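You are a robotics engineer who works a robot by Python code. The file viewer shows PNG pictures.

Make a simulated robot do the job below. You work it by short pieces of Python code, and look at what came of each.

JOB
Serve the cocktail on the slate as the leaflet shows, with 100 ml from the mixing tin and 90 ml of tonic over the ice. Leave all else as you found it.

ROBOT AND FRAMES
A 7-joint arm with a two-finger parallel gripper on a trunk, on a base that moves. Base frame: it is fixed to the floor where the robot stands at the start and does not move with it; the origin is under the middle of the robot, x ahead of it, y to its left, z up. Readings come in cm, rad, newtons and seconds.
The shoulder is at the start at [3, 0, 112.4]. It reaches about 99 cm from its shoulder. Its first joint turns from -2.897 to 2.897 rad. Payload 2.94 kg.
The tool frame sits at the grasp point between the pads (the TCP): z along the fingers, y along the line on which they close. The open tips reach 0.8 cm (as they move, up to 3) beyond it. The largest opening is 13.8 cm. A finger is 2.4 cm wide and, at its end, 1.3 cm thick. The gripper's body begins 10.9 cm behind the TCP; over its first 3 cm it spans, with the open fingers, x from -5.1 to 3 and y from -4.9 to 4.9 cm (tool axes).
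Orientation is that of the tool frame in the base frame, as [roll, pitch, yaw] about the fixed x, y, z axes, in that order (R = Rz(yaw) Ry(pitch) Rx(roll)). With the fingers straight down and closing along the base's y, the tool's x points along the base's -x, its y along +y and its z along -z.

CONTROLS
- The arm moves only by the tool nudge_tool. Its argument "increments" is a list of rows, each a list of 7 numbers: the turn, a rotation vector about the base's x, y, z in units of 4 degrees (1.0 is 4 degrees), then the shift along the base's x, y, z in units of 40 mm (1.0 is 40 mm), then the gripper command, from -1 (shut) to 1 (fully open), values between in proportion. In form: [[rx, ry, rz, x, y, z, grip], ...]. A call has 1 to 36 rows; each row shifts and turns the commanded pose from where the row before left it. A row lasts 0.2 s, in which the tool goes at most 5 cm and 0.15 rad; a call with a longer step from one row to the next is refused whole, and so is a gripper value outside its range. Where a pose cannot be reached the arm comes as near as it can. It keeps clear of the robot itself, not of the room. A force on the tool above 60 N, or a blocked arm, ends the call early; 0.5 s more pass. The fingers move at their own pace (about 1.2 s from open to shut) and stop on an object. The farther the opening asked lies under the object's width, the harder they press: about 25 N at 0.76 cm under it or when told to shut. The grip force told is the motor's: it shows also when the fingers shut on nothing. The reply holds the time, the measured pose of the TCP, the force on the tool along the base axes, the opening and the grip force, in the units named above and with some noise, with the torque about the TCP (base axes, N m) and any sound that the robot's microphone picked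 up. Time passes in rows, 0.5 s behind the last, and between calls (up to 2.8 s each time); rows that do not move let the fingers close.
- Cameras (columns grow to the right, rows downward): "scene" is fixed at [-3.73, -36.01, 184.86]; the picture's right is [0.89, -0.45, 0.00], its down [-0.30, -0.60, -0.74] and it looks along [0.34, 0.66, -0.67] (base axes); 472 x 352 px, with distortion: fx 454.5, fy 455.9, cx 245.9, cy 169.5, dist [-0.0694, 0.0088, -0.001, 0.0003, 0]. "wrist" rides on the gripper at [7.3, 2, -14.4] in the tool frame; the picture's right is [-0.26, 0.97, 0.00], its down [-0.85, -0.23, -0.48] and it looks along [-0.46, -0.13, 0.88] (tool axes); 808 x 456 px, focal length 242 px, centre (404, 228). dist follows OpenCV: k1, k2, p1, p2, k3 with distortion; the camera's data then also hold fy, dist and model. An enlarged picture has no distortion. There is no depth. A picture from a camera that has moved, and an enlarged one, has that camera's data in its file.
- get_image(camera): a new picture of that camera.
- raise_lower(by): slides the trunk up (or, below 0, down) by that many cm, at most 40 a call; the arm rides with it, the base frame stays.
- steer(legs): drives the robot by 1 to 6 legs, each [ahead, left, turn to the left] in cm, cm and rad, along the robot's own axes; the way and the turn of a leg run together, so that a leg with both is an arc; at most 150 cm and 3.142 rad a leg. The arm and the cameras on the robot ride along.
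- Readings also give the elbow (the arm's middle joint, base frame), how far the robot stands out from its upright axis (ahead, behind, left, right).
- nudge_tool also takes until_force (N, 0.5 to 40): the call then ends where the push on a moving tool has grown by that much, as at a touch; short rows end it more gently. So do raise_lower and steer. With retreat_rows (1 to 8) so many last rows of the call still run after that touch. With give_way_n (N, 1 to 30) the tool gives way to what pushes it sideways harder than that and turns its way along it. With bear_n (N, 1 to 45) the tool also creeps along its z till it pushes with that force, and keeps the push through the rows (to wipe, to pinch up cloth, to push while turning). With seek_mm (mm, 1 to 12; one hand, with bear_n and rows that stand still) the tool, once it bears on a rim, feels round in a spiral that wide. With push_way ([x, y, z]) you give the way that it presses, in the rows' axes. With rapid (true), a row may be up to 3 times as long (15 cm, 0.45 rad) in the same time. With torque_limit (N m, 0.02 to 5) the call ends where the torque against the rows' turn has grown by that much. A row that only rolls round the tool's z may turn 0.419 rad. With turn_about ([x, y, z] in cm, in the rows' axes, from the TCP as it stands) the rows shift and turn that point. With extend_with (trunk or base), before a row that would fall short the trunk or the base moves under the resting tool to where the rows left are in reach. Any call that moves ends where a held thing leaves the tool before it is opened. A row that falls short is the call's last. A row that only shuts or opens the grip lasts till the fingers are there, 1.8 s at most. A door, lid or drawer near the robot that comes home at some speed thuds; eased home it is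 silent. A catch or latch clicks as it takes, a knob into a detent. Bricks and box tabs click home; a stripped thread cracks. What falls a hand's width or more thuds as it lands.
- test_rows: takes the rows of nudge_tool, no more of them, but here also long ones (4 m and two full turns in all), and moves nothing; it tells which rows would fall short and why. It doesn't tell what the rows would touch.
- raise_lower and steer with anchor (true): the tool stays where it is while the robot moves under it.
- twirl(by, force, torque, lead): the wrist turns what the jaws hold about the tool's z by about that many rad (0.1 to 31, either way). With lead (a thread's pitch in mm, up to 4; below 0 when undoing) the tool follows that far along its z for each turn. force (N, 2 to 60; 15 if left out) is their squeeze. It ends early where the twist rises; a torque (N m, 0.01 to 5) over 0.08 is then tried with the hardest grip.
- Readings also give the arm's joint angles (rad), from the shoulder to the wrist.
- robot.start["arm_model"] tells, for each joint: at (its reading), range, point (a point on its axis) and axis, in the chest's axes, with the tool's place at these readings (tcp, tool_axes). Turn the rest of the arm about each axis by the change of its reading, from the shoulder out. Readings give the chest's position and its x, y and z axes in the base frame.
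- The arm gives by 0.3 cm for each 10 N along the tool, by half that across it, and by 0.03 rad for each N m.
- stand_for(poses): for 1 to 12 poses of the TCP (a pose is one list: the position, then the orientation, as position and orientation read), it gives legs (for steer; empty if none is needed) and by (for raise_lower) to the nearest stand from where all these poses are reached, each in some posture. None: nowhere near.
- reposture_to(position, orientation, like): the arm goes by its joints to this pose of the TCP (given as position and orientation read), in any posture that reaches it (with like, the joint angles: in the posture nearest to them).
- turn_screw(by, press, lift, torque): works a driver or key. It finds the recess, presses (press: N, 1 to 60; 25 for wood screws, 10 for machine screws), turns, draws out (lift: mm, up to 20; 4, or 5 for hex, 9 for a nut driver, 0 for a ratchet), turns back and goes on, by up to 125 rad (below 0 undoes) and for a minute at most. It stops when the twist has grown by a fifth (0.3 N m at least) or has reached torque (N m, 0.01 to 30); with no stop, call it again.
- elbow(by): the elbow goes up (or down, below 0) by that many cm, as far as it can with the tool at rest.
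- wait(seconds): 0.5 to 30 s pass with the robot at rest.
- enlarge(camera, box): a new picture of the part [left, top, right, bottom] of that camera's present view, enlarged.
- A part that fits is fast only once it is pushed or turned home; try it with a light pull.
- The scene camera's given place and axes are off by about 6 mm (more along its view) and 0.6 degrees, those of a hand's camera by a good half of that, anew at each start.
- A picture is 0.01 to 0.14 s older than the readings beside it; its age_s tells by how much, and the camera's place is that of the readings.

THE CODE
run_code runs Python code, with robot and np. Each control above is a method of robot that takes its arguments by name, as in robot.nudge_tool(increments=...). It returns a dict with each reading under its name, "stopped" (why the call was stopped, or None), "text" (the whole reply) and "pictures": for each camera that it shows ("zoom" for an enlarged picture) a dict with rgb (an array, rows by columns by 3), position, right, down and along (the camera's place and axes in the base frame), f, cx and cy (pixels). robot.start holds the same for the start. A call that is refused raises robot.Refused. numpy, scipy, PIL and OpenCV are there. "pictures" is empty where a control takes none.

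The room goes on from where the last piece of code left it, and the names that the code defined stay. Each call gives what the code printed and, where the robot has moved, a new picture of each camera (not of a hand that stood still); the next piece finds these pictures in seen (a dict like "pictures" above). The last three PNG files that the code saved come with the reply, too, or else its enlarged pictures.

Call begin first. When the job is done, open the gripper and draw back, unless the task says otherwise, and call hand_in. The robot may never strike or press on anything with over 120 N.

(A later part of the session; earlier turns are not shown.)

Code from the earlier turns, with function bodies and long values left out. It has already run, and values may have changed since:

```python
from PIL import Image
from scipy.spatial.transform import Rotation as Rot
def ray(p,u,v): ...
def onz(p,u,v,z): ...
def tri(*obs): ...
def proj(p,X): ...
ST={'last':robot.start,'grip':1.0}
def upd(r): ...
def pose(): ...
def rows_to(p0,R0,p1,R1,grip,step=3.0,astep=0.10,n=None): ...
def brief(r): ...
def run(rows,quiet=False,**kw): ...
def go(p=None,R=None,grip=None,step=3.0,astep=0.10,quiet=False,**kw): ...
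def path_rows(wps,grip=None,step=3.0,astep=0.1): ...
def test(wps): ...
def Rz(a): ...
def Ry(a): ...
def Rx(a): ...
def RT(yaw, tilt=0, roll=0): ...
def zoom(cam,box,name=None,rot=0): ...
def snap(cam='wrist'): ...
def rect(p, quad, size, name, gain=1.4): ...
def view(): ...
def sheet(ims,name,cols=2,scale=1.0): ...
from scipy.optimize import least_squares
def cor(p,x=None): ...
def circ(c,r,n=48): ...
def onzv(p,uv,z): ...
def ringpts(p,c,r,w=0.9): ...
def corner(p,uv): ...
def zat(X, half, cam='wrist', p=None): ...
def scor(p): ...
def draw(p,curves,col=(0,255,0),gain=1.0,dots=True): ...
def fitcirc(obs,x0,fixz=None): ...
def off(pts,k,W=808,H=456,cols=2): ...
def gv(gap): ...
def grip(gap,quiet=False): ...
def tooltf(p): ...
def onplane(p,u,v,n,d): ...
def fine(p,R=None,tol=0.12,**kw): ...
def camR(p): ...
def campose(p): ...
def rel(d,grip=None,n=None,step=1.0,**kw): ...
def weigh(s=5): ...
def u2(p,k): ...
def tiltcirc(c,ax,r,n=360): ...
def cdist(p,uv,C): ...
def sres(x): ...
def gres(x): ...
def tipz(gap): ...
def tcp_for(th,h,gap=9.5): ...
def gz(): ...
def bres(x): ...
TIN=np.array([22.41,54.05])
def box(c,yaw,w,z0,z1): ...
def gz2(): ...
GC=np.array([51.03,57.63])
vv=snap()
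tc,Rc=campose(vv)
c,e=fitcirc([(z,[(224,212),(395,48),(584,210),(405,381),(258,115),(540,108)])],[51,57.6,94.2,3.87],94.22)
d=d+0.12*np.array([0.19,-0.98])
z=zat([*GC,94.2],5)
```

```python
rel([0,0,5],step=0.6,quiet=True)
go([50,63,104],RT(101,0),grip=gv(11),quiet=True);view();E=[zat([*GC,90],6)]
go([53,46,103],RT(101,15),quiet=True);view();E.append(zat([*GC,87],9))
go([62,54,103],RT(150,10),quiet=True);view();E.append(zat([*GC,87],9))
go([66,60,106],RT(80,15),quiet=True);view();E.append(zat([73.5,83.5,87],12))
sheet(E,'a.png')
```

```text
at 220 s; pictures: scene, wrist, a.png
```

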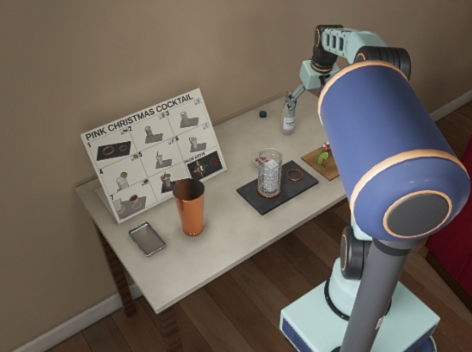

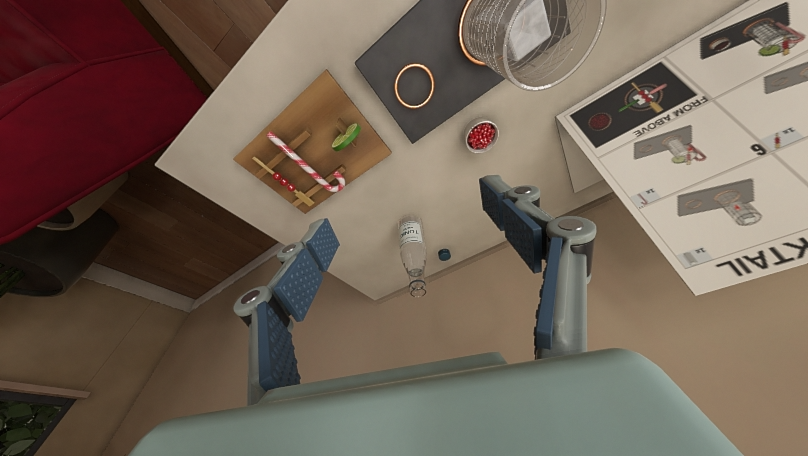

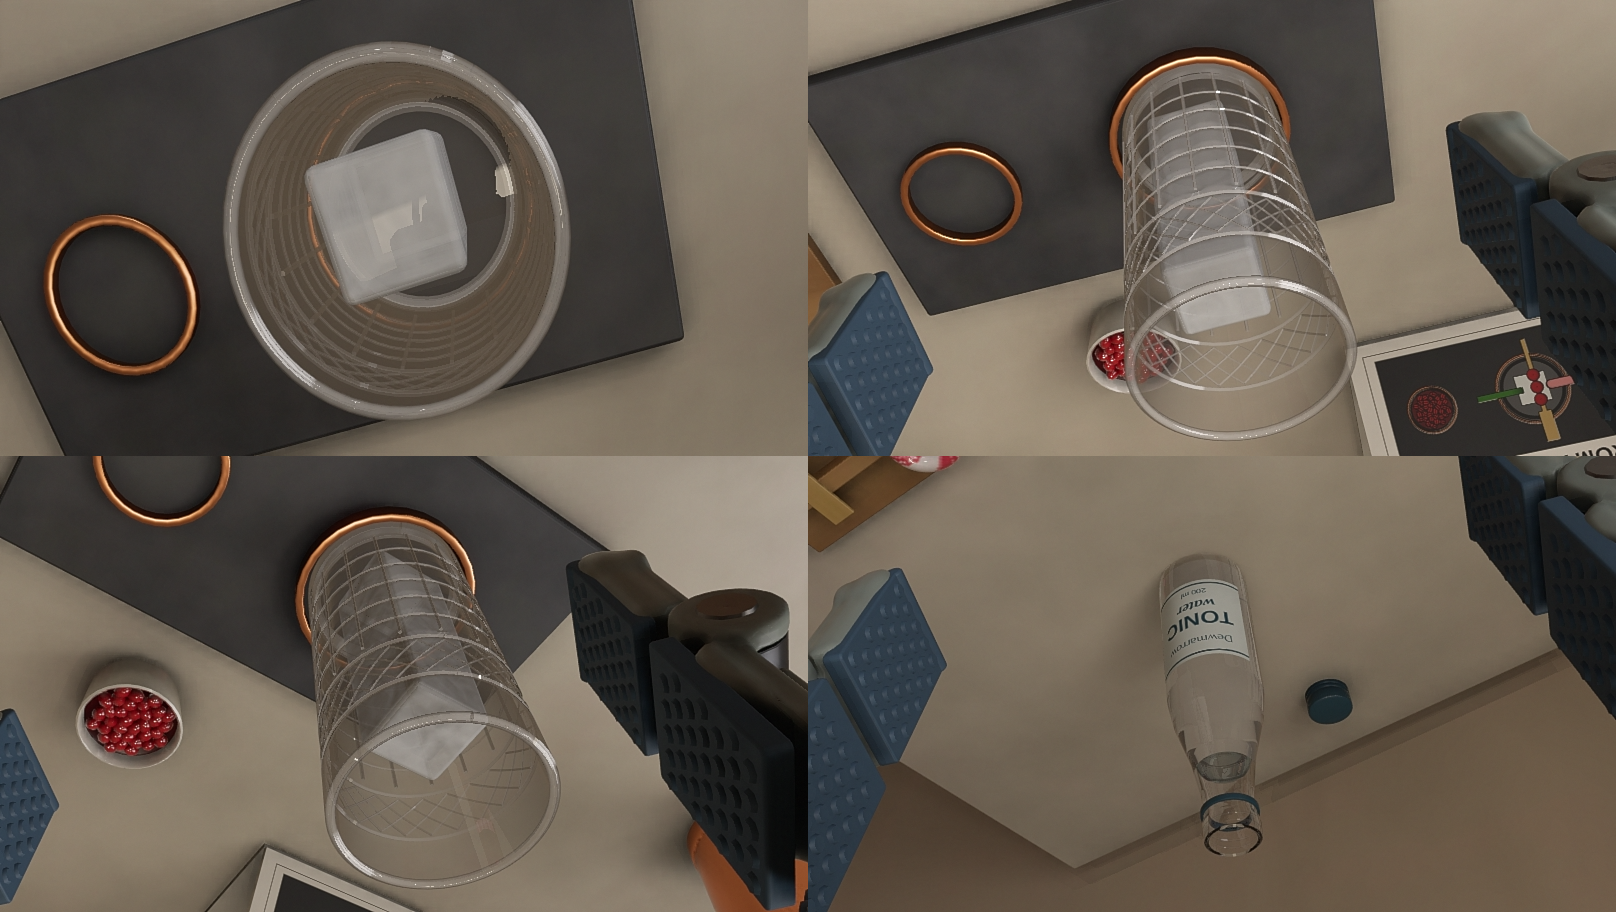

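```python
print(fitcirc([(E[0],[(223,230),(393,41),(570,240),(398,419)]),(E[1],off([(1125,365),(1248,276),(1358,352),(1232,440)],1)),(E[2],off([(325,810),(450,712),(561,795),(440,889)],2))],[51,57.6,94.2,3.87]))
for a,b,c in [((304,169),(1164,262),(421,680)),((437,125),(1256,243),(487,722)),((470,262),(1272,314),(434,781)),((347,307),(1185,337),(366,738))]:
    print(tri((E[0],*a),(E[1],*off([b],1)[0]),(E[2],*off([c],2)[0])))
AM=robot.start['arm_model']
AX=np.array(AM['axis'],float);AX/=np.linalg.norm(AX,axis=1)[:,None];PT=np.array(AM['point'],float);Q0=np.array(AM['at']);QR=np.array(AM['range'])
def fk(q,chest=None):
    if chest is None:chest=(np.array(ST['last']['chest position']),np.array(ST['last']['chest axes']).T)
    R=np.eye(3);t=np.zeros(3);J=[]
    for i in range(7):
        J.append(R@PT[i]+t)
        Ri=Rot.from_rotvec(AX[i]*(q[i]-Q0[i])).as_matrix()
        t=t+R@(PT[i]-Ri@PT[i]);R=R@Ri
    p=R@np.array(AM['tcp'])+t;Rt=R@np.array(AM['tool_axes']).T
    return chest[0]+chest[1]@p,chest[1]@Rt,chest[0]+np.array(J)@chest[1].T
print(fk(ST['last']['joint angles']),pose())
def ik(p,R,q0,chest=None,w=0.02):
    q0=np.clip(q0,QR[:,0]+1e-3,QR[:,1]-1e-3)
    def res(q):
        a,b,_=fk(q,chest);return np.r_[(a-p),Rot.from_matrix(b@R.T).as_rotvec()*30,w*(q-q0)]
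    s=least_squares(res,q0,bounds=(QR[:,0],QR[:,1]))
    return s.x,np.linalg.norm(s.fun[:6])
def chest_at(x,y,h,z=112.4):return (np.array([x,y,z],float),Rz(h))
def iks(p,R,chest=None,n=25,seed=0):
    rng=np.random.default_rng(seed);out=[]
    for k in range(n):
        q0=rng.uniform(QR[:,0],QR[:,1])*np.array([.5,.7,.7,1,1,1,1])
        q,e=ik(np.array(p,float),R,q0,chest)
        if e<0.05:out.append(q)
    return out
for q in sorted(iks([22.4,54,87],RT(110,85,180)),key=lambda q:-fk(q)[2][3][2]):print(q,fk(q)[2][3])
```

```text
(array([50.99, 57.56, 94.33,  3.89]), 0.048031950567648564)
(array([53.25, 55.86, 90.79]), array([0.19, 0.12, 0.1 ]))
(array([50.  , 55.33, 90.78]), array([0.07, 0.06, 0.09]))
(array([49.46, 58.4 , 91.06]), array([0.01, 0.06, 0.06]))
(array([52.72, 59.07, 90.98]), array([0.18, 0.16, 0.31]))
(array([ 66.16,  60.13, 106.15]), array([[-0.16, -0.99,  0.05],
       [-0.95,  0.17,  0.25],
       [-0.26, -0.  , -0.97]]), array([[ 43.23,   3.07,  98.35],
       [ 43.23,   3.07, 112.35],
       [ 46.04,   7.68, 121.7 ],
       [ 53.54,  21.27, 141.84],
       [ 57.67,  32.2 , 140.98],
       [ 64.87,  53.2 , 132.42],
       [ 65.21,  54.99, 125.66]])) (array([ 66.23,  60.08, 106.24]), array([[-0.16, -0.99,  0.05],
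       [-0.95,  0.17,  0.26],
       [-0.26, -0.  , -0.97]]))
[-0.4   1.16 -0.11  2.27  0.15 -1.75 -3.  ] [ 25.58  32.49 123.77]
[-0.4   1.16 -0.11  2.27  0.15 -1.75 -3.  ] [ 25.58  32.49 123.77]
[-0.4   1.16 -0.11  2.27  0.15 -1.75 -3.  ] [ 25.58  32.49 123.77]
[-0.11  1.16  0.15  2.27 -0.02 -1.76  3.  ] [ 34.    36.17 123.61]
[-0.1   1.16  0.15  2.27 -0.03 -1.76  2.99] [ 34.26  36.25 123.57]
[-0.63  1.2  -0.3   2.27 -2.86  1.7   0.36] [ 19.58  28.51 122.4 ]
[-0.63  1.2  -0.3   2.27 -2.86  1.7   0.36] [ 19.58  28.51 122.4 ]
[-0.63  1.2  -0.3   2.27 -2.86  1.7   0.36] [ 19.58  28.51 122.4 ]
[-0.63  1.2  -0.3   2.27 -2.86  1.7   0.36] [ 19.58  28.51 122.4 ]
[-0.62  1.2  -0.3   2.27  0.28 -1.7  -2.79] [ 19.62  28.55 122.4 ]
[ 0.31  1.29  0.5   2.27  2.86  1.7  -0.56] [ 47.29  38.31 119.33]
[ 0.38  1.33  0.56  2.27 -0.32 -1.68  2.5 ] [ 49.64  38.2  118.  ]
[ 0.44  1.37  0.6   2.27  2.78  1.65 -0.7 ] [ 51.44  37.99 116.88]
[-1.02  1.39 -0.62  2.27  0.49 -1.54 -2.39] [ 10.95  18.94 116.1 ]
[ 0.53  1.44  0.67  2.27 -0.42 -1.61  2.32] [ 54.72  37.29 114.43]
[ 2.02 -1.47  2.44  2.27  0.54 -1.47 -2.27] [  9.45  15.92 113.51]
[ 0.71  1.6   0.8   2.27  2.62  1.5  -1.04] [ 60.22  34.8  108.94]
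[ 0.77  1.66  0.84  2.27 -0.55 -1.45  2.03] [ 61.78  33.61 106.8 ]
[ 0.85  1.75  0.89  2.27  2.55  1.39 -1.21] [ 63.6   31.69 103.79]
[ 0.85  1.76  0.89  2.27  2.55  1.38 -1.22] [ 63.73  31.52 103.53]
[ 1.03  1.99  0.98  2.27 -0.65 -1.21  1.68] [66.09 25.84 96.02]
at 220 s; pictures: none, as the robot has not moved
```

```python
GC=np.array([51.03,57.6]);GTOP=94.25
go([45,42,112],RT(100,0),grip=1.0,quiet=True)
r=upd(robot.steer(legs=[[-11,8,0]]));print(r['robot x, y, heading'],r['position'])
def vol_cone(phi,r0=3.05,r1=4.58,H=16.9):
    h=np.linspace(0,H,400);r=r0+(r1-r0)*h/H;a=np.radians(phi)
    # fluid where h cos - x sin <= H cos - r1 sin
    x0=np.clip((r1-(H-h)/np.tan(a))/r,-1,1)
    A=r*r*(np.arccos(x0)-x0*np.sqrt(1-x0*x0));return np.trapezoid(A,h)
print([(a,round(vol_cone(a))) for a in range(64,92,2)])
for nm,p,R in [('pre',[24.5,42,88],RT(100,82,180)),('pick',[22.4,54,86.5],RT(100,82,180)),('up',[40,55,92],RT(100,82,180)),('pour',[42,56,99],Rot.from_rotvec(np.radians(82)*np.array([np.cos(np.radians(100)),np.sin(np.radians(100)),0])).as_matrix()@RT(100,82,180))]:
    q,e=ik(np.array(p,float),R,np.array([-0.4,1.0,-0.3,2.0,0.3,-1.4,-2.7]));print(nm,q,round(e,2),fk(q)[2][3])
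brief(ST['last'])
```

```text
[37.51, -12.53, 1.719] [38.76, 29.95, 111.9]
[(64, 304), (66, 270), (68, 234), (70, 198), (72, 162), (74, 127), (76, 95), (78, 66), (80, 40), (82, 18), (84, 3), (86, 0), (88, 0), (90, 0)]
pre [-0.51  1.13 -0.3   2.37  0.3  -1.67 -2.78] 0.0 [ 16.9   18.29 124.61]
pick [-0.45  1.16 -0.35  2.01  0.22 -1.36 -2.83] 0.0 [ 18.62  19.9  123.56]
up [-0.18  1.1  -0.58  2.08 -0.19 -1.47 -2.63] 0.0 [ 27.85  22.97 126.16]
pour [ 0.21  0.91 -0.31  2.02 -0.55 -1.49 -1.38] 0.0 [ 39.72  21.15 131.81]
t 223.6 p [38.76, 29.95, 111.9] z [-0. -0. -1.] y [-0.98 -0.18  0.  ] F [0.0, -0.6, -0.6] T [-0.01, 0.01, -0.02] gap 13.75 0.0 q [0.525, 0.056, 0.344, 1.878, -0.019, 1.215, -0.202]
at 224 s; pictures: scene, wrist
```

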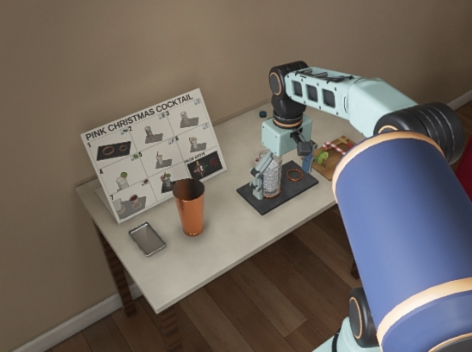

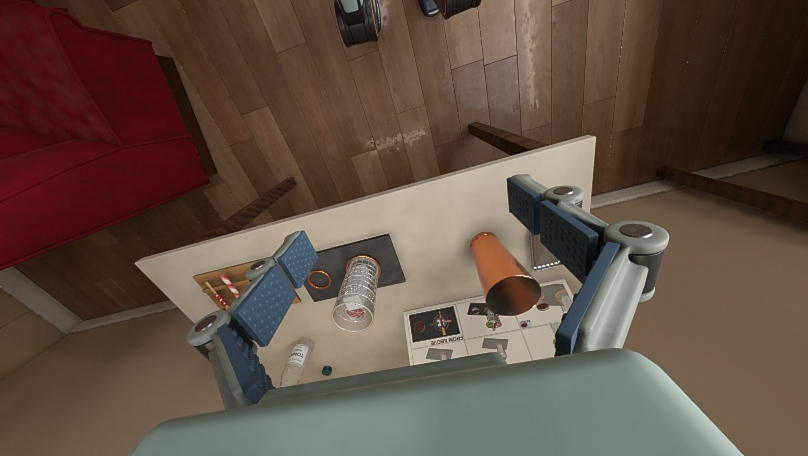

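```python
def eul(R):return [float(a) for a in Rot.from_matrix(R).as_euler('xyz')]
def repost(p,R,like):
    q,e=ik(np.array(p,float),R,np.array(like,float));print('target q',q,e)
    r=upd(robot.reposture_to(position=[float(a) for a in p],orientation=eul(R),like=[float(a) for a in q]));brief(r);print(r['elbow']);return r
Rs=RT(100,82,180)
repost([25,41,108],Rs,[-0.55,0.7,-0.3,2.2,0.3,-1.6,-2.75])
HD=np.array([np.cos(np.radians(100)),np.sin(np.radians(100)),0]);PD=np.array([HD[1],-HD[0],0])
def Rh(a):return Rot.from_rotvec(np.radians(a)*HD).as_matrix()
test([([24.5,42,88],Rs),([22.4,54,86.5],Rs),([22.4,54,92],Rs),([40,55,92],Rs),([42,56,99],Rh(45)@Rs),([42,56,99],Rh(85)@Rs)])
```

```text
target q [-1.37  2.06 -1.74  2.57 -0.2  -1.27 -0.99] 1.9719320560272813
Traceback (most recent call last):
  File "code45", line 7, in <module>
    repost([25,41,108],Rs,[-0.55,0.7,-0.3,2.2,0.3,-1.6,-2.75])
    ~~~~~~^^^^^^^^^^^^^^^^^^^^^^^^^^^^^^^^^^^^^^^^^^^^^^^^^^^^
  File "code45", line 5, in repost
    r=upd(robot.reposture_to(position=[float(a) for a in p],orientation=eul(R),like=[float(a) for a in q]));brief(r);print(r['elbow']);return r
          ~~~~~~~~~~~~~~~~~~^^^^^^^^^^^^^^^^^^^^^^^^^^^^^^^^^^^^^^^^^^^^^^^^^^^^^^^^^^^^^^^^^^^^^^^^^^^^^^
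Refused: it found no way there; nothing moved
at 224 s; pictures: scene, wrist
```

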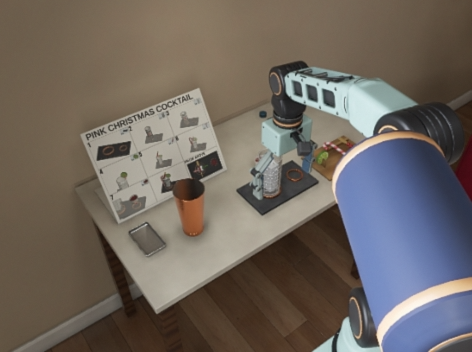

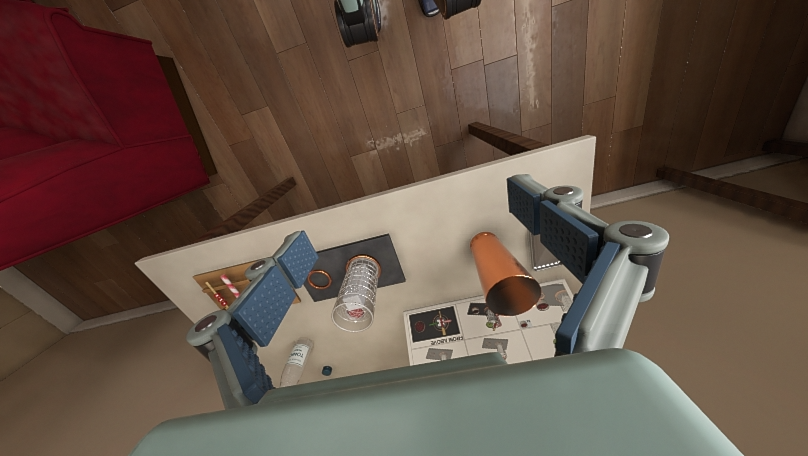

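```python
Rs=RT(100,78,180)
HD=np.array([np.cos(np.radians(100)),np.sin(np.radians(100)),0]);PD=np.array([HD[1],-HD[0],0])
def Rh(a):return Rot.from_rotvec(np.radians(a)*HD).as_matrix()
wA=[([32,36,110],RT(100,0,-70)),([27,40,108],RT(100,10,-140)),([25,45,105],RT(100,50,-160)),([24,45,103],RT(100,70,-175)),([24.5,42,101],Rs)]
wB=[([24.5,42,88],Rs),([22.4,54,86.5],Rs),([22.4,54,92],Rs),([40,55,92],Rs),([42,56,99],Rh(45)@Rs),([42,56,99],Rh(85)@Rs)]
test(wA);test(wA+wB)
q=np.array(ST['last']['joint angles'])
for p,R in wA+wB:
    q,e=ik(np.array(p,float),R,q);print(p,q,round(e,2),fk(q)[2][3])
```

```text
every row is in reach
every row is in reach
[32, 36, 110] [ 0.5   0.26  0.55  1.71 -0.15  1.21 -1.16] 0.0 [ 39.45   2.85 146.3 ]
[27, 40, 108] [ 0.61  0.33  0.81  1.75 -0.31  1.   -2.17] 0.0 [ 40.89   4.5  145.53]
[25, 45, 105] [ 1.11  0.75  1.5   2.27 -2.    0.76 -1.14] 0.0 [ 55.16   7.85 138.48]
[24, 45, 103] [ 0.99  0.99  1.31  2.46 -2.76  1.16 -0.97] 0.0 [ 57.41  13.79 131.31]
[24.5, 42, 101] [-0.35  0.54 -0.11  2.56 -2.86  1.3   0.03] 1.88 [ 26.92   9.85 141.36]
[24.5, 42, 88] [-0.59  1.09 -0.38  2.4  -2.86  1.56  0.42] 0.0 [ 15.33  16.37 126.01]
[22.4, 54, 86.5] [-0.79  1.31 -0.73  2.03 -2.86  1.18  0.72] 0.0 [  9.58  13.45 119.12]
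[22.4, 54, 92] [-1.06  1.47 -1.04  2.1  -2.86  1.06  1.09] 1.13 [  4.35   6.39 114.01]
[40, 55, 92] [-0.78  2.06 -1.41  2.09 -2.86  1.38  1.73] 0.46 [13.64 12.32 94.89]
[42, 56, 99] [-0.56  2.05 -1.61  2.04 -2.86  1.63  2.61] 0.0 [18.7  17.38 95.85]
[42, 56, 99] [-0.5   1.83 -1.39  1.98 -2.86  1.75  3.  ] 0.0 [ 18.67  20.42 102.37]
at 224 s; pictures: scene, wrist
```

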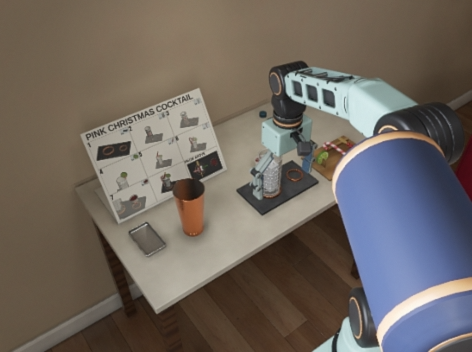

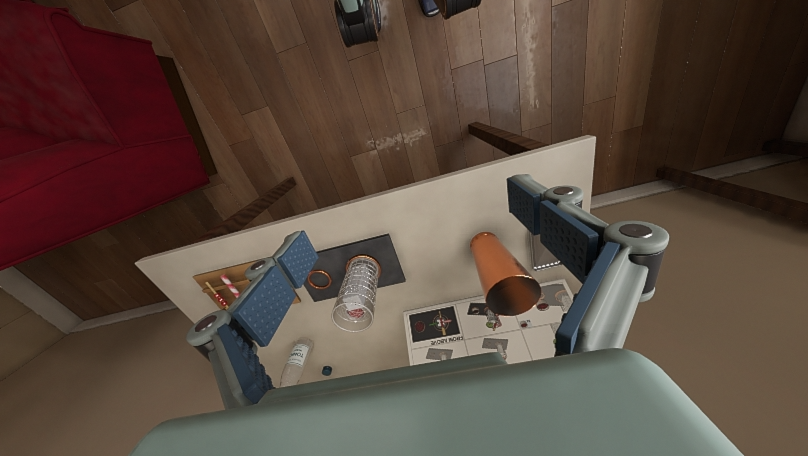

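```python
wA=[([32,48,109],RT(100,40,0)),([30,50,109],RT(100,78,0)),([30,50,109],RT(100,78,-80)),([28,48,107],RT(100,78,-150)),([25,43,101],Rs)]
test(wA+wB)
for w in wA:
    r=go(w[0],w[1],step=2.5,astep=0.12);print(r['elbow'])
    if r['stopped'] or 'short' in r['text']:break
```

```text
every row is in reach
t 226.2 p [32.05, 48.12, 108.86] z [-0.11  0.64 -0.76] y [-0.98 -0.17  0.  ] F [-0.6, 0.3, 0.5] T [-0.01, -0.03, 0.04] gap 13.75 0.1 q [0.443, 0.185, 0.374, 2.016, 0.056, 0.258, -0.169]  
[38.45, 0.32, 147.08]
t 227.8 p [29.9, 49.87, 108.98] z [-0.17  0.96 -0.21] y [-0.98 -0.17 -0.01] F [-0.3, 0.3, 0.2] T [-0.03, -0.03, -0.04] gap 13.75 0.0 q [0.747, 0.447, 0.744, 2.368, -0.01, -0.911, -0.307]  
[45.01, 6.71, 143.68]
t 230.5 p [30.1, 50.03, 109.08] z [-0.17  0.96 -0.21] y [-0.14 -0.24 -0.96] F [1.5, -0.2, 0.8] T [-0.01, -0.01, 0.04] gap 13.75 0.0 q [0.447, 0.368, 0.401, 2.363, -0.075, -0.909, -1.506]  
[40.13, 6.35, 144.9]
t 233.2 p [28.0, 48.01, 106.93] z [-0.18  0.96 -0.21] y [ 0.87  0.05 -0.49] F [0.0, -0.1, 0.2] T [-0.01, 0.01, -0.01] gap 13.75 0.0 q [0.131, 0.382, 0.122, 2.423, -0.045, -1.016, -2.648]  
[36.15, 7.37, 144.58]
t 234.8 p [25.05, 43.02, 100.88] z [-0.18  0.96 -0.2 ] y [ 0.98  0.18 -0.  ] F [0.1, 0.7, 0.2] T [0.05, -0.01, -0.03] gap 13.75 0.0 q [-0.354, 0.569, -0.244, 2.536, 0.091, -1.306, -3.012]  
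[27.04, 10.66, 140.9]
at 235 s; pictures: scene, wrist
```

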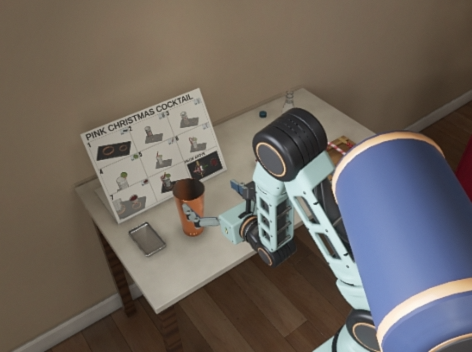

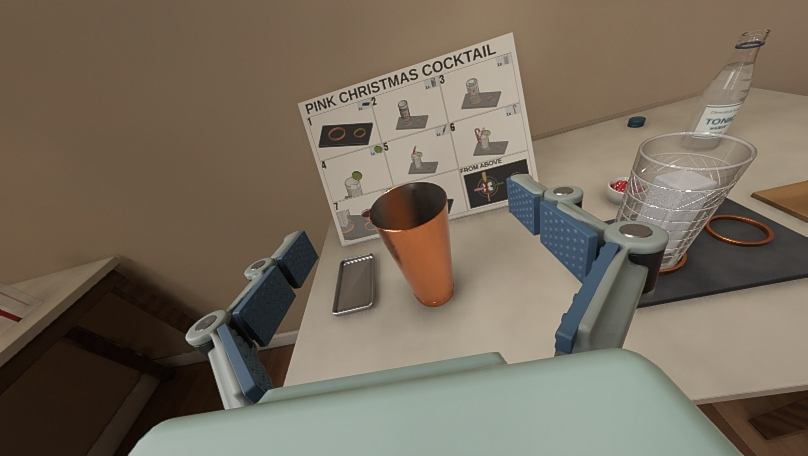

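```python
zt=Rs[:,2]
TG=np.r_[TIN,86.7]            # grip point on the tin's axis
Pt=TG+zt*2.4
go(Pt-zt*14,Rs,step=2)
r=upd(robot.elbow(by=-3));brief(r);print(r['elbow'])
r=go(Pt-zt*3,Rs,step=1.2,until_force=4)
r=fine(Pt,Rs,step=0.6,until_force=4)
F0=weigh(15)
v=view();z=zat([*TIN,88],9);print(campose(v)[0],Pt)
Image.fromarray(draw(z,[circ([*TIN,95.2],4.63,90),circ([*TIN,78.1],3.2,60)])).save('a.png')
```

```text
t 236.5 p [24.35, 42.96, 89.19] z [-0.16  0.96 -0.21] y [ 0.99  0.16 -0.  ] F [0.4, 0.1, 0.5] T [-0.01, 0.0, 0.01] gap 13.75 0.0 q [-0.625, 1.059, -0.426, 2.393, 0.278, -1.494, -2.704]  
t 237.4 p [24.35, 42.98, 89.21] z [-0.16  0.96 -0.21] y [ 0.99  0.17 -0.  ] F [-0.2, 0.5, 0.2] T [-0.03, -0.03, 0.05] gap 13.75 0.0 q [-0.826, 1.157, -0.607, 2.395, 0.325, -1.426, -2.499]  
[9.7, 11.51, 124.08]
t 242.2 p [22.64, 53.48, 86.84] z [-0.17  0.96 -0.2 ] y [0.98 0.17 0.  ] F [0.9, -0.3, 0.4] T [0.0, -0.01, 0.0] gap 13.75 0.0 q [-0.733, 1.248, -0.654, 2.053, 0.265, -1.213, -2.519]  
t 243.9 p [21.92, 56.29, 86.04] z [-0.18  0.96 -0.21] y [ 0.98  0.18 -0.  ] F [-0.3, 0.3, 0.6] T [0.03, 0.04, 0.03] gap 13.75 0.1 q [-0.688, 1.265, -0.648, 1.948, 0.237, -1.152, -2.532]  
mean force [-0.01, 0.01, 0.02] T [-0.03, -0.02, 0.02] t 258.9
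[22.   56.41 86.23] [22.   56.36 86.2 ]
at 259 s; pictures: scene, wrist, a.png
```

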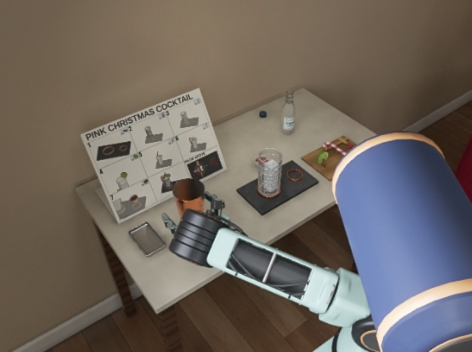

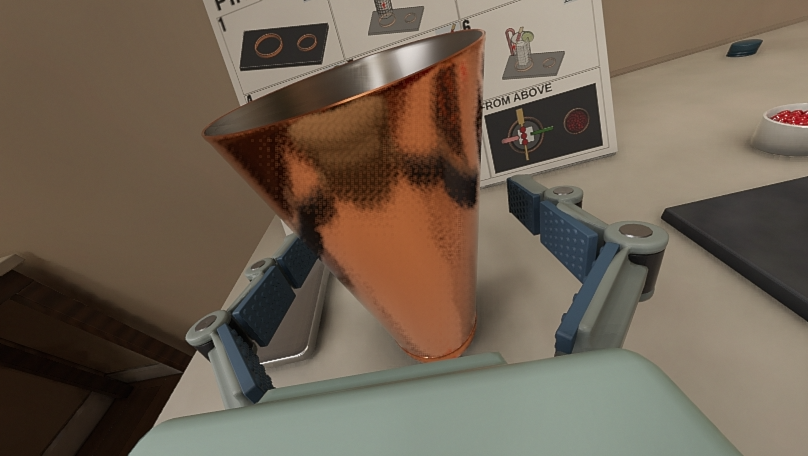

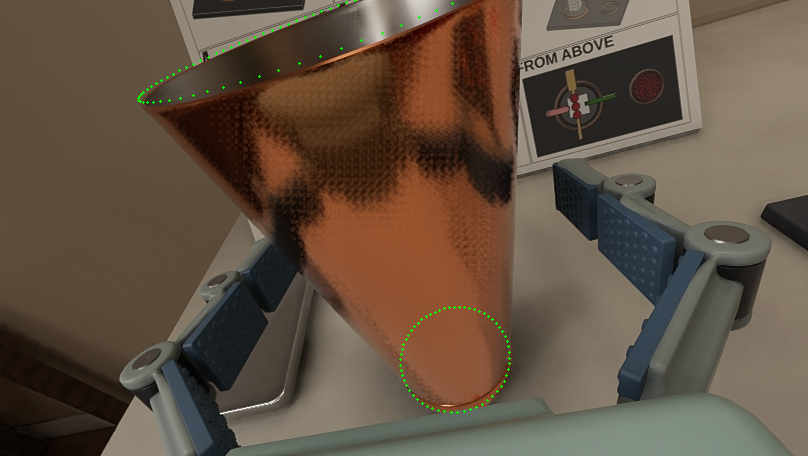

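```python
rel([0,0,1.6],step=0.5,quiet=True)
r=run([[0,0,0,0,0,0,gv(g)] for g in (11,9.5,8.8,8.3,7.8,7.3,6.5,6.5,6.5)])
TINPICK=pose();v=view();TINPICKc=campose(v);print(TINPICKc[0])
B=[v];weigh(1)
rel([0,0,1.2],step=0.3);B.append(snap());weigh(2);B.append(snap());FT0=weigh(25);B.append(snap());brief(ST['last'])
sheet(B,'a.png')
```

```text
t 264.0 p [22.0, 56.33, 87.74] z [-0.18  0.96 -0.21] y [ 0.98  0.18 -0.  ] F [0.8, 1.1, -0.6] T [0.02, -0.01, -0.04] gap 7.99 17.9 q [-0.698, 1.227, -0.667, 1.974, 0.213, -1.14, -2.525]  
[22.05 56.54 87.79]
mean force [0.77, 0.76, -0.06] T [-0.01, 0.0, 0.0] t 265.5
t 266.8 p [21.94, 56.39, 88.99] z [-0.18  0.96 -0.21] y [ 0.98  0.18 -0.  ] F [-0.2, 0.2, -3.0] T [0.1, 0.01, -0.04] gap 7.99 18.4 q [-0.709, 1.199, -0.681, 1.99, 0.201, -1.127, -2.524]  
mean force [0.22, 0.04, -3.33] T [0.07, 0.01, -0.03] t 268.8
mean force [-0.01, 0.02, -3.4] T [0.09, -0.02, -0.02] t 293.8
t 293.8 p [21.92, 56.39, 88.98] z [-0.18  0.96 -0.21] y [ 0.98  0.18 -0.  ] F [0.0, -0.3, -3.6] T [0.09, -0.02, -0.02] gap 7.99 18.4 q [-0.709, 1.199, -0.679, 1.99, 0.201, -1.127, -2.524]
at 294 s; pictures: scene, wrist, a.png
```

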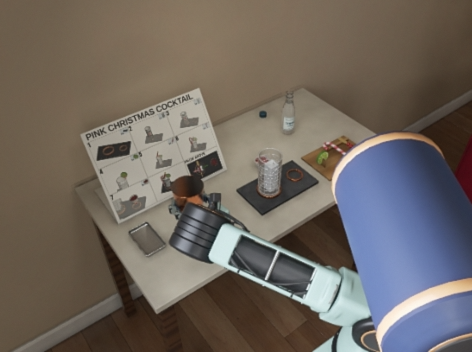

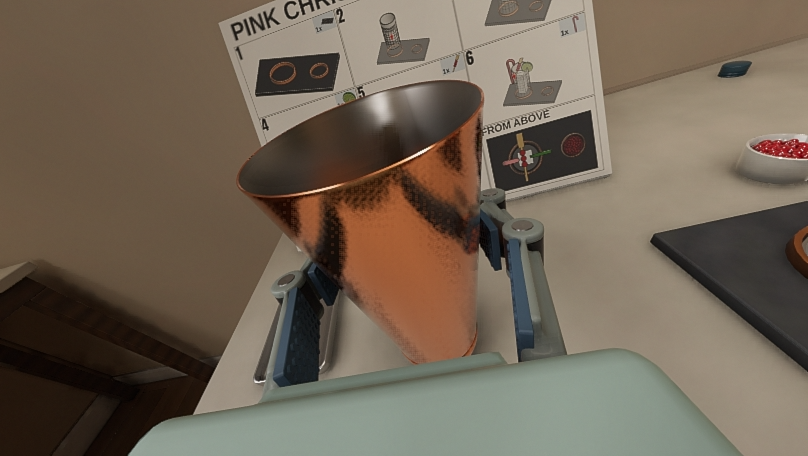

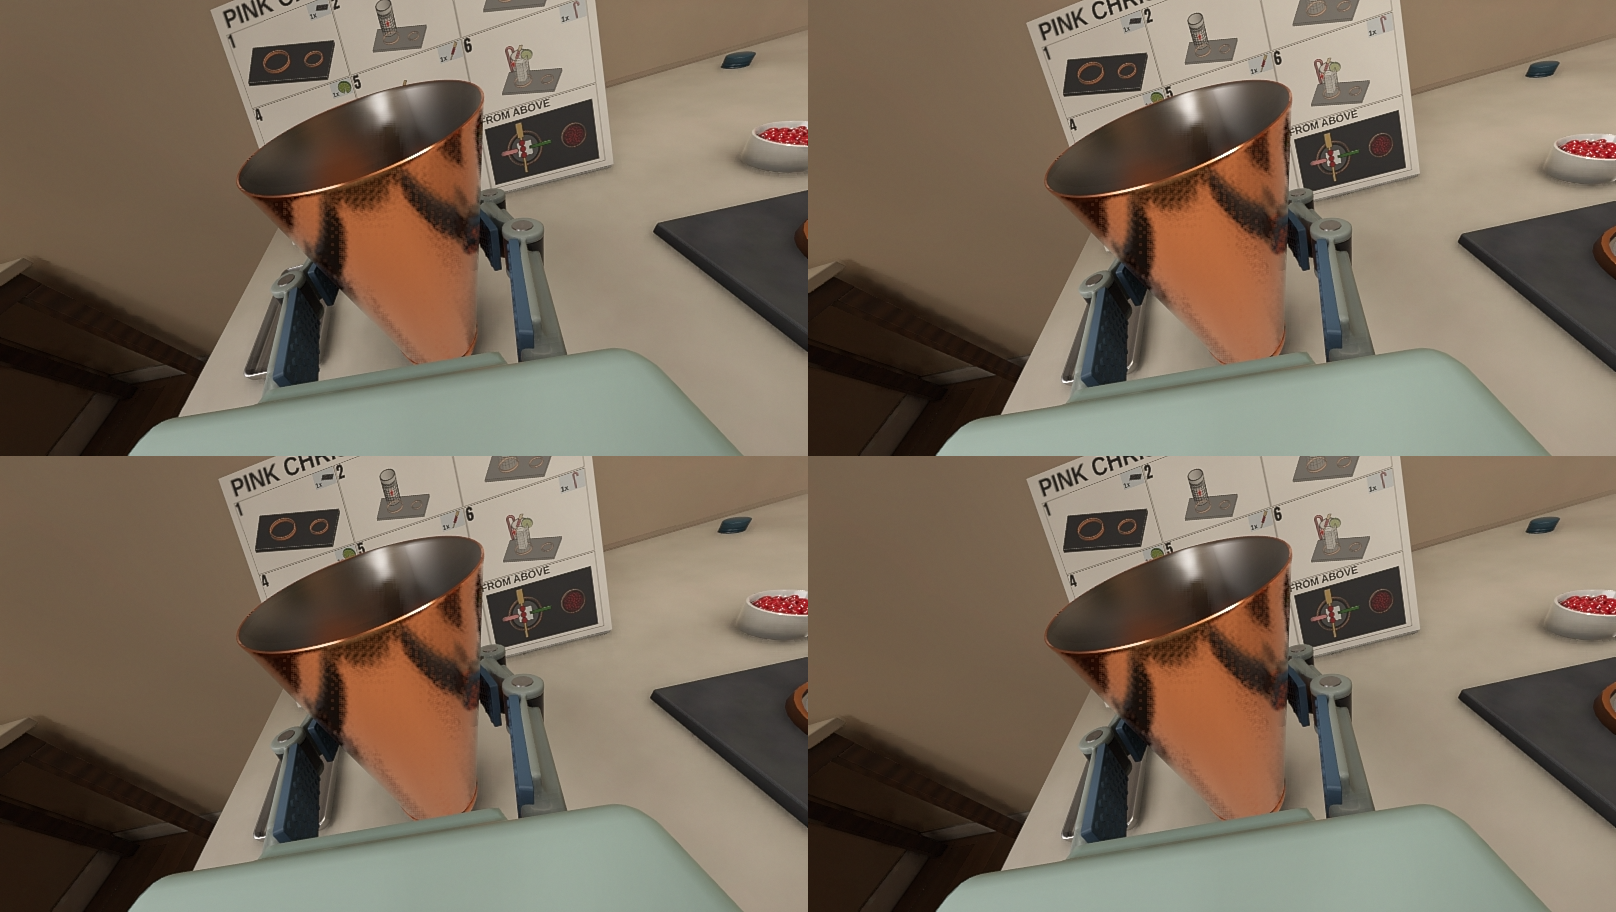

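```python
r=run([[0,0,0,0,0,0,gv(5.5)]]*2+[[0,0,0,0,0,0,-1]]*3)
v=view();z=cor(robot.enlarge(camera='wrist',box=[220,60,520,230])['pictures']['zoom'])
t,R=campose(v);dz=t[2]-TINPICKc[0][2];print(dz)
Image.fromarray(draw(z,[circ([*TIN,95.2+dz],4.63,90)])).resize((1616,912),Image.BICUBIC).save('a.png');TZ=z;TV=v
```

```text
t 295.0 p [21.93, 56.39, 88.98] z [-0.18  0.96 -0.21] y [ 0.98  0.18 -0.  ] F [-0.4, 0.1, -3.6] T [0.08, 0.04, -0.01] gap 7.99 18.0 q [-0.709, 1.199, -0.679, 1.99, 0.201, -1.127, -2.524]  
1.3522654765698547
at 296 s; pictures: scene, wrist, a.png
```

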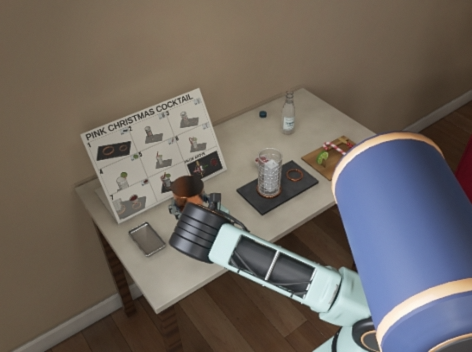

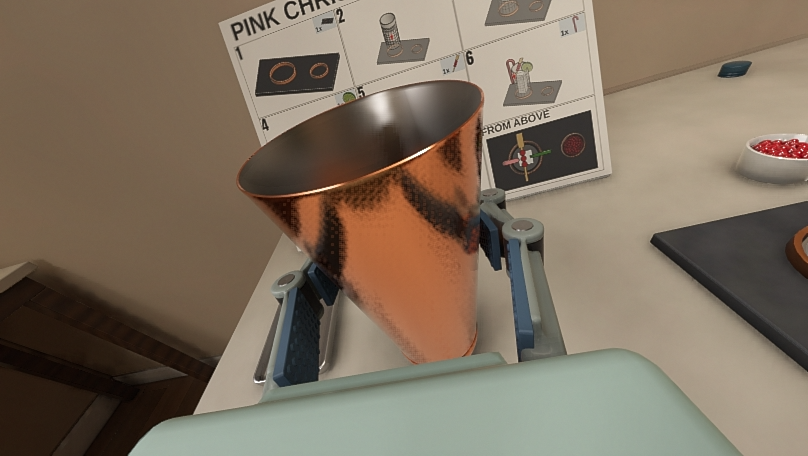

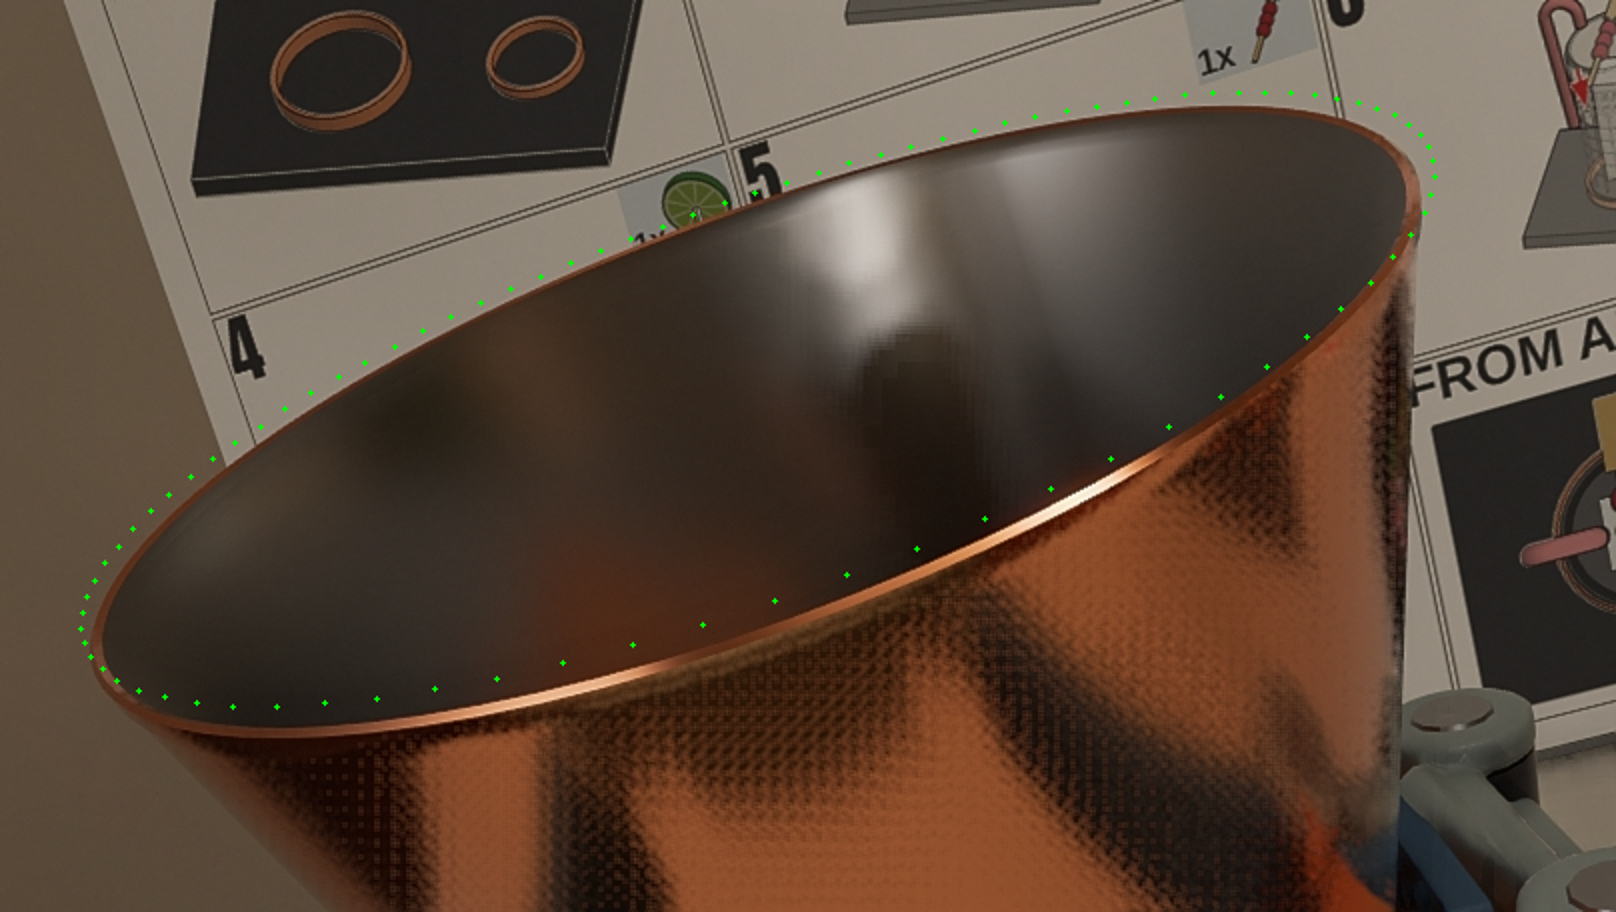

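```python
P=u2([(91,650),(150,722),(280,738),(560,700),(900,590),(1200,430),(1400,272),(1421,205),(1390,143),(1250,106),(1000,135),(700,226),(400,352),(180,505)],2)
s=least_squares(lambda x:cdist(TZ,P,tiltcirc(x[:3],[x[3],x[4],1],4.6,180)),[22.4,54,96.4,0,0]);print(s.x,np.std(s.fun))
t,R=campose(TV)
TRIM=R.T@(s.x[:3]-t);TAX=TINPICKc[1].T@np.array([0,0,1.]);print('rim in tool',TRIM,'axis',TAX, Rs.T@np.array([0,0,1.]))
VES={'rim':TRIM,'R':4.6,'prof':[(0,4.6),(17.1,3.2)],'gap':8.0}
def ves_pose(phi,off_,zl,side=0.0):
    R=Rh(phi)@Rs
    lip_t=VES['rim']+VES['R']*(Rs.T@PD)
    L=np.r_[GC,0]+PD*off_+HD*side+[0,0,zl]
    return L-R@lip_t,R
def ves_pts(p,R):
    ax=Rs.T@np.array([0,0,1.]);e1=Rs.T@PD;e2=Rs.T@HD;a=np.linspace(0,2*np.pi,48,endpoint=False)
    pr=np.array(VES['prof']);out=[]
    for d in np.arange(0,pr[-1,0]+0.01,0.3):
        r=np.interp(d,pr[:,0],pr[:,1]);out.append(VES['rim']-ax*d+r*(np.cos(a)[:,None]*e1+np.sin(a)[:,None]*e2))
    g=VES['gap']/2
    out.append(np.array([[x,s_*(g+y),z] for x in(-1.5,0,1.5) for y in(0,2) for s_ in(-1,1) for z in np.arange(-9,3,1.)]))
    out.append(np.array([[x,y,z] for x in np.linspace(-5.1,3,4) for y in np.linspace(-4.9,4.9,4) for z in(-10.9,-14,-17)]))
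    out.append(np.array([[7.3+x,2+y,-15+z] for x in(-2.2,2.2) for y in(-2.2,2.2) for z in(-2.2,2.2)]))
    return p+np.vstack(out)@R.T
def clear(p,R):
    X=ves_pts(p,R);dr=np.maximum(np.linalg.norm(X[:,:2]-GC,axis=1)-3.9,0);dz=np.maximum(X[:,2]-GTOP,0)
    return round(float(np.hypot(dr,dz).min()),2),round(float(X[:,2].min()),1)
KEY=[(0,-16,101),(20,-10,100.5),(40,-5,99.3),(55,-2.2,97.8),(62,-1.3,97.0),(68,-1.0,96.4),(72,-1.0,96.1),(86,-1.0,96.0)]
def key(phi):
    K=np.array(KEY);return ves_pose(phi,np.interp(phi,K[:,0],K[:,1]),np.interp(phi,K[:,0],K[:,2]))
for a in (0,10,20,30,40,50,55,60,65,70,75,80,85):print(a,key(a)[0],clear(*key(a)))
p0,R0=pose()
test([(p0+[0,0,3],Rs)]+[key(a) for a in (0,20,40,55,62,70,85)])
```

```text
[22.36 53.98 96.44 -0.   -0.01] 1.4410682893036886
rim in tool [ 6.59 -0.05 -4.16] axis [ 0.98  0.   -0.21] [ 0.98  0.   -0.21]
0 [30.32 56.69 93.69] (10.65, 83.9)
10 [32.09 57.   94.34] (8.65, 84.2)
20 [34.04 57.35 95.19] (6.58, 84.9)
30 [35.69 57.64 95.85] (4.93, 85.8)
40 [37.58 57.97 96.63] (3.28, 87.1)
50 [39.08 58.24 97.09] (2.21, 88.4)
55 [39.93 58.39 97.34] (1.65, 89.1)
60 [40.55 58.5  97.52] (1.35, 89.9)
65 [41.01 58.58 97.74] (1.26, 90.7)
70 [41.28 58.62 98.03] (1.16, 91.7)
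75 [41.46 58.66 98.58] (1.29, 92.3)
80 [41.71 58.7  99.26] (1.52, 93.0)
85 [42.01 58.75 99.91] (1.74, 93.8)
every row is in reach
at 296 s; pictures: scene, wrist
```

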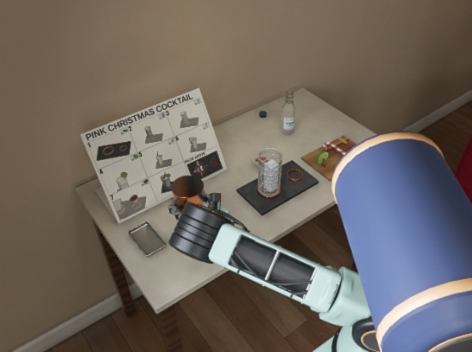

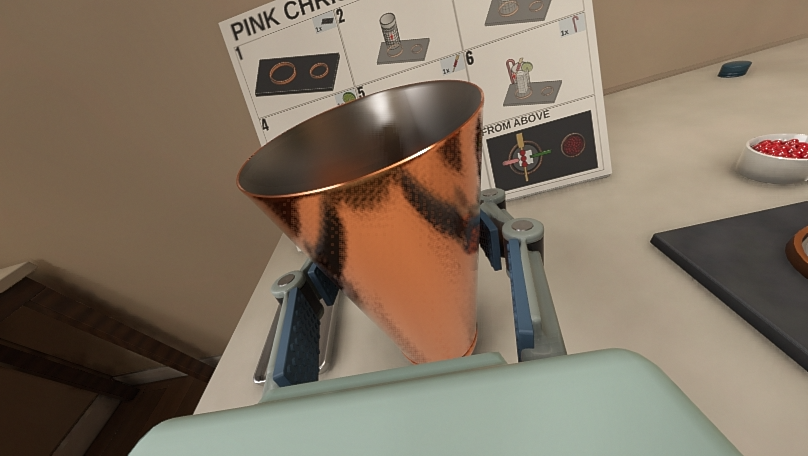

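```python
p0,R0=pose()
r=run(path_rows([(p0+[0,0,3],Rs),key(0)],step=0.8))
r=run(path_rows([key(a) for a in range(5,61,5)],step=0.8,astep=0.035))
def lipnow(v=None):
    t,R=campose(v) if v is not None else pose()
    ax=R@(Rs.T@np.array([0,0,1.]));c=t+R@VES['rim']
    e=np.array([0,0,-1.]);e-=ax*(e@ax);e/=np.linalg.norm(e);L=c+VES['R']*e
    d=L-np.r_[GC,GTOP]
    print('tilt %.2f lip along %.2f side %.2f above %.2f'%(np.degrees(np.arccos(ax[2])),d@PD,d@HD,d[2]),'axis side',round(ax@HD,3))
    return c,ax
def pourlook():
    v=snap();c,ax=lipnow(v);lipnow()
    z=cor(robot.enlarge(camera='wrist',box=[380,0,790,232])['pictures']['zoom'])
    Image.fromarray(draw(z,[circ([*GC,GTOP],3.88,50),tiltcirc(c,ax,VES['R'],60)],gain=1.2)).rotate(-70,expand=True,resample=Image.BICUBIC).save('a.png')
    zs=zat([*GC,90],12,'scene');Image.fromarray(zs['rgb']).resize((944,702),Image.BICUBIC).save('b.png')
    return z,zs
weigh(10)
_=pourlook()
```

```text
t 299.0 p [30.3, 56.67, 93.56] z [-0.17  0.96 -0.21] y [ 0.98  0.17 -0.  ] F [-1.5, 0.4, -4.6] T [0.08, 0.02, 0.02] gap 7.99 17.9 q [-0.585, 1.117, -0.778, 2.08, -0.016, -1.222, -2.438]  
t 306.8 p [40.54, 58.64, 97.57] z [-0.35  0.93 -0.11] y [ 0.49  0.09 -0.86] F [0.1, 0.0, -3.3] T [0.11, -0.06, 0.01] gap 7.99 18.5 q [-0.031, 1.005, -0.579, 1.93, -0.508, -1.45, -1.527]  
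mean force [0.04, -0.08, -3.31] T [0.09, -0.05, -0.01] t 316.8
tilt 59.96 lip along -1.43 side 0.41 above 2.98 axis side 0.003
tilt 59.88 lip along -1.56 side 0.15 above 3.05 axis side 0.001
at 317 s; pictures: scene, wrist, a.png, b.png
```

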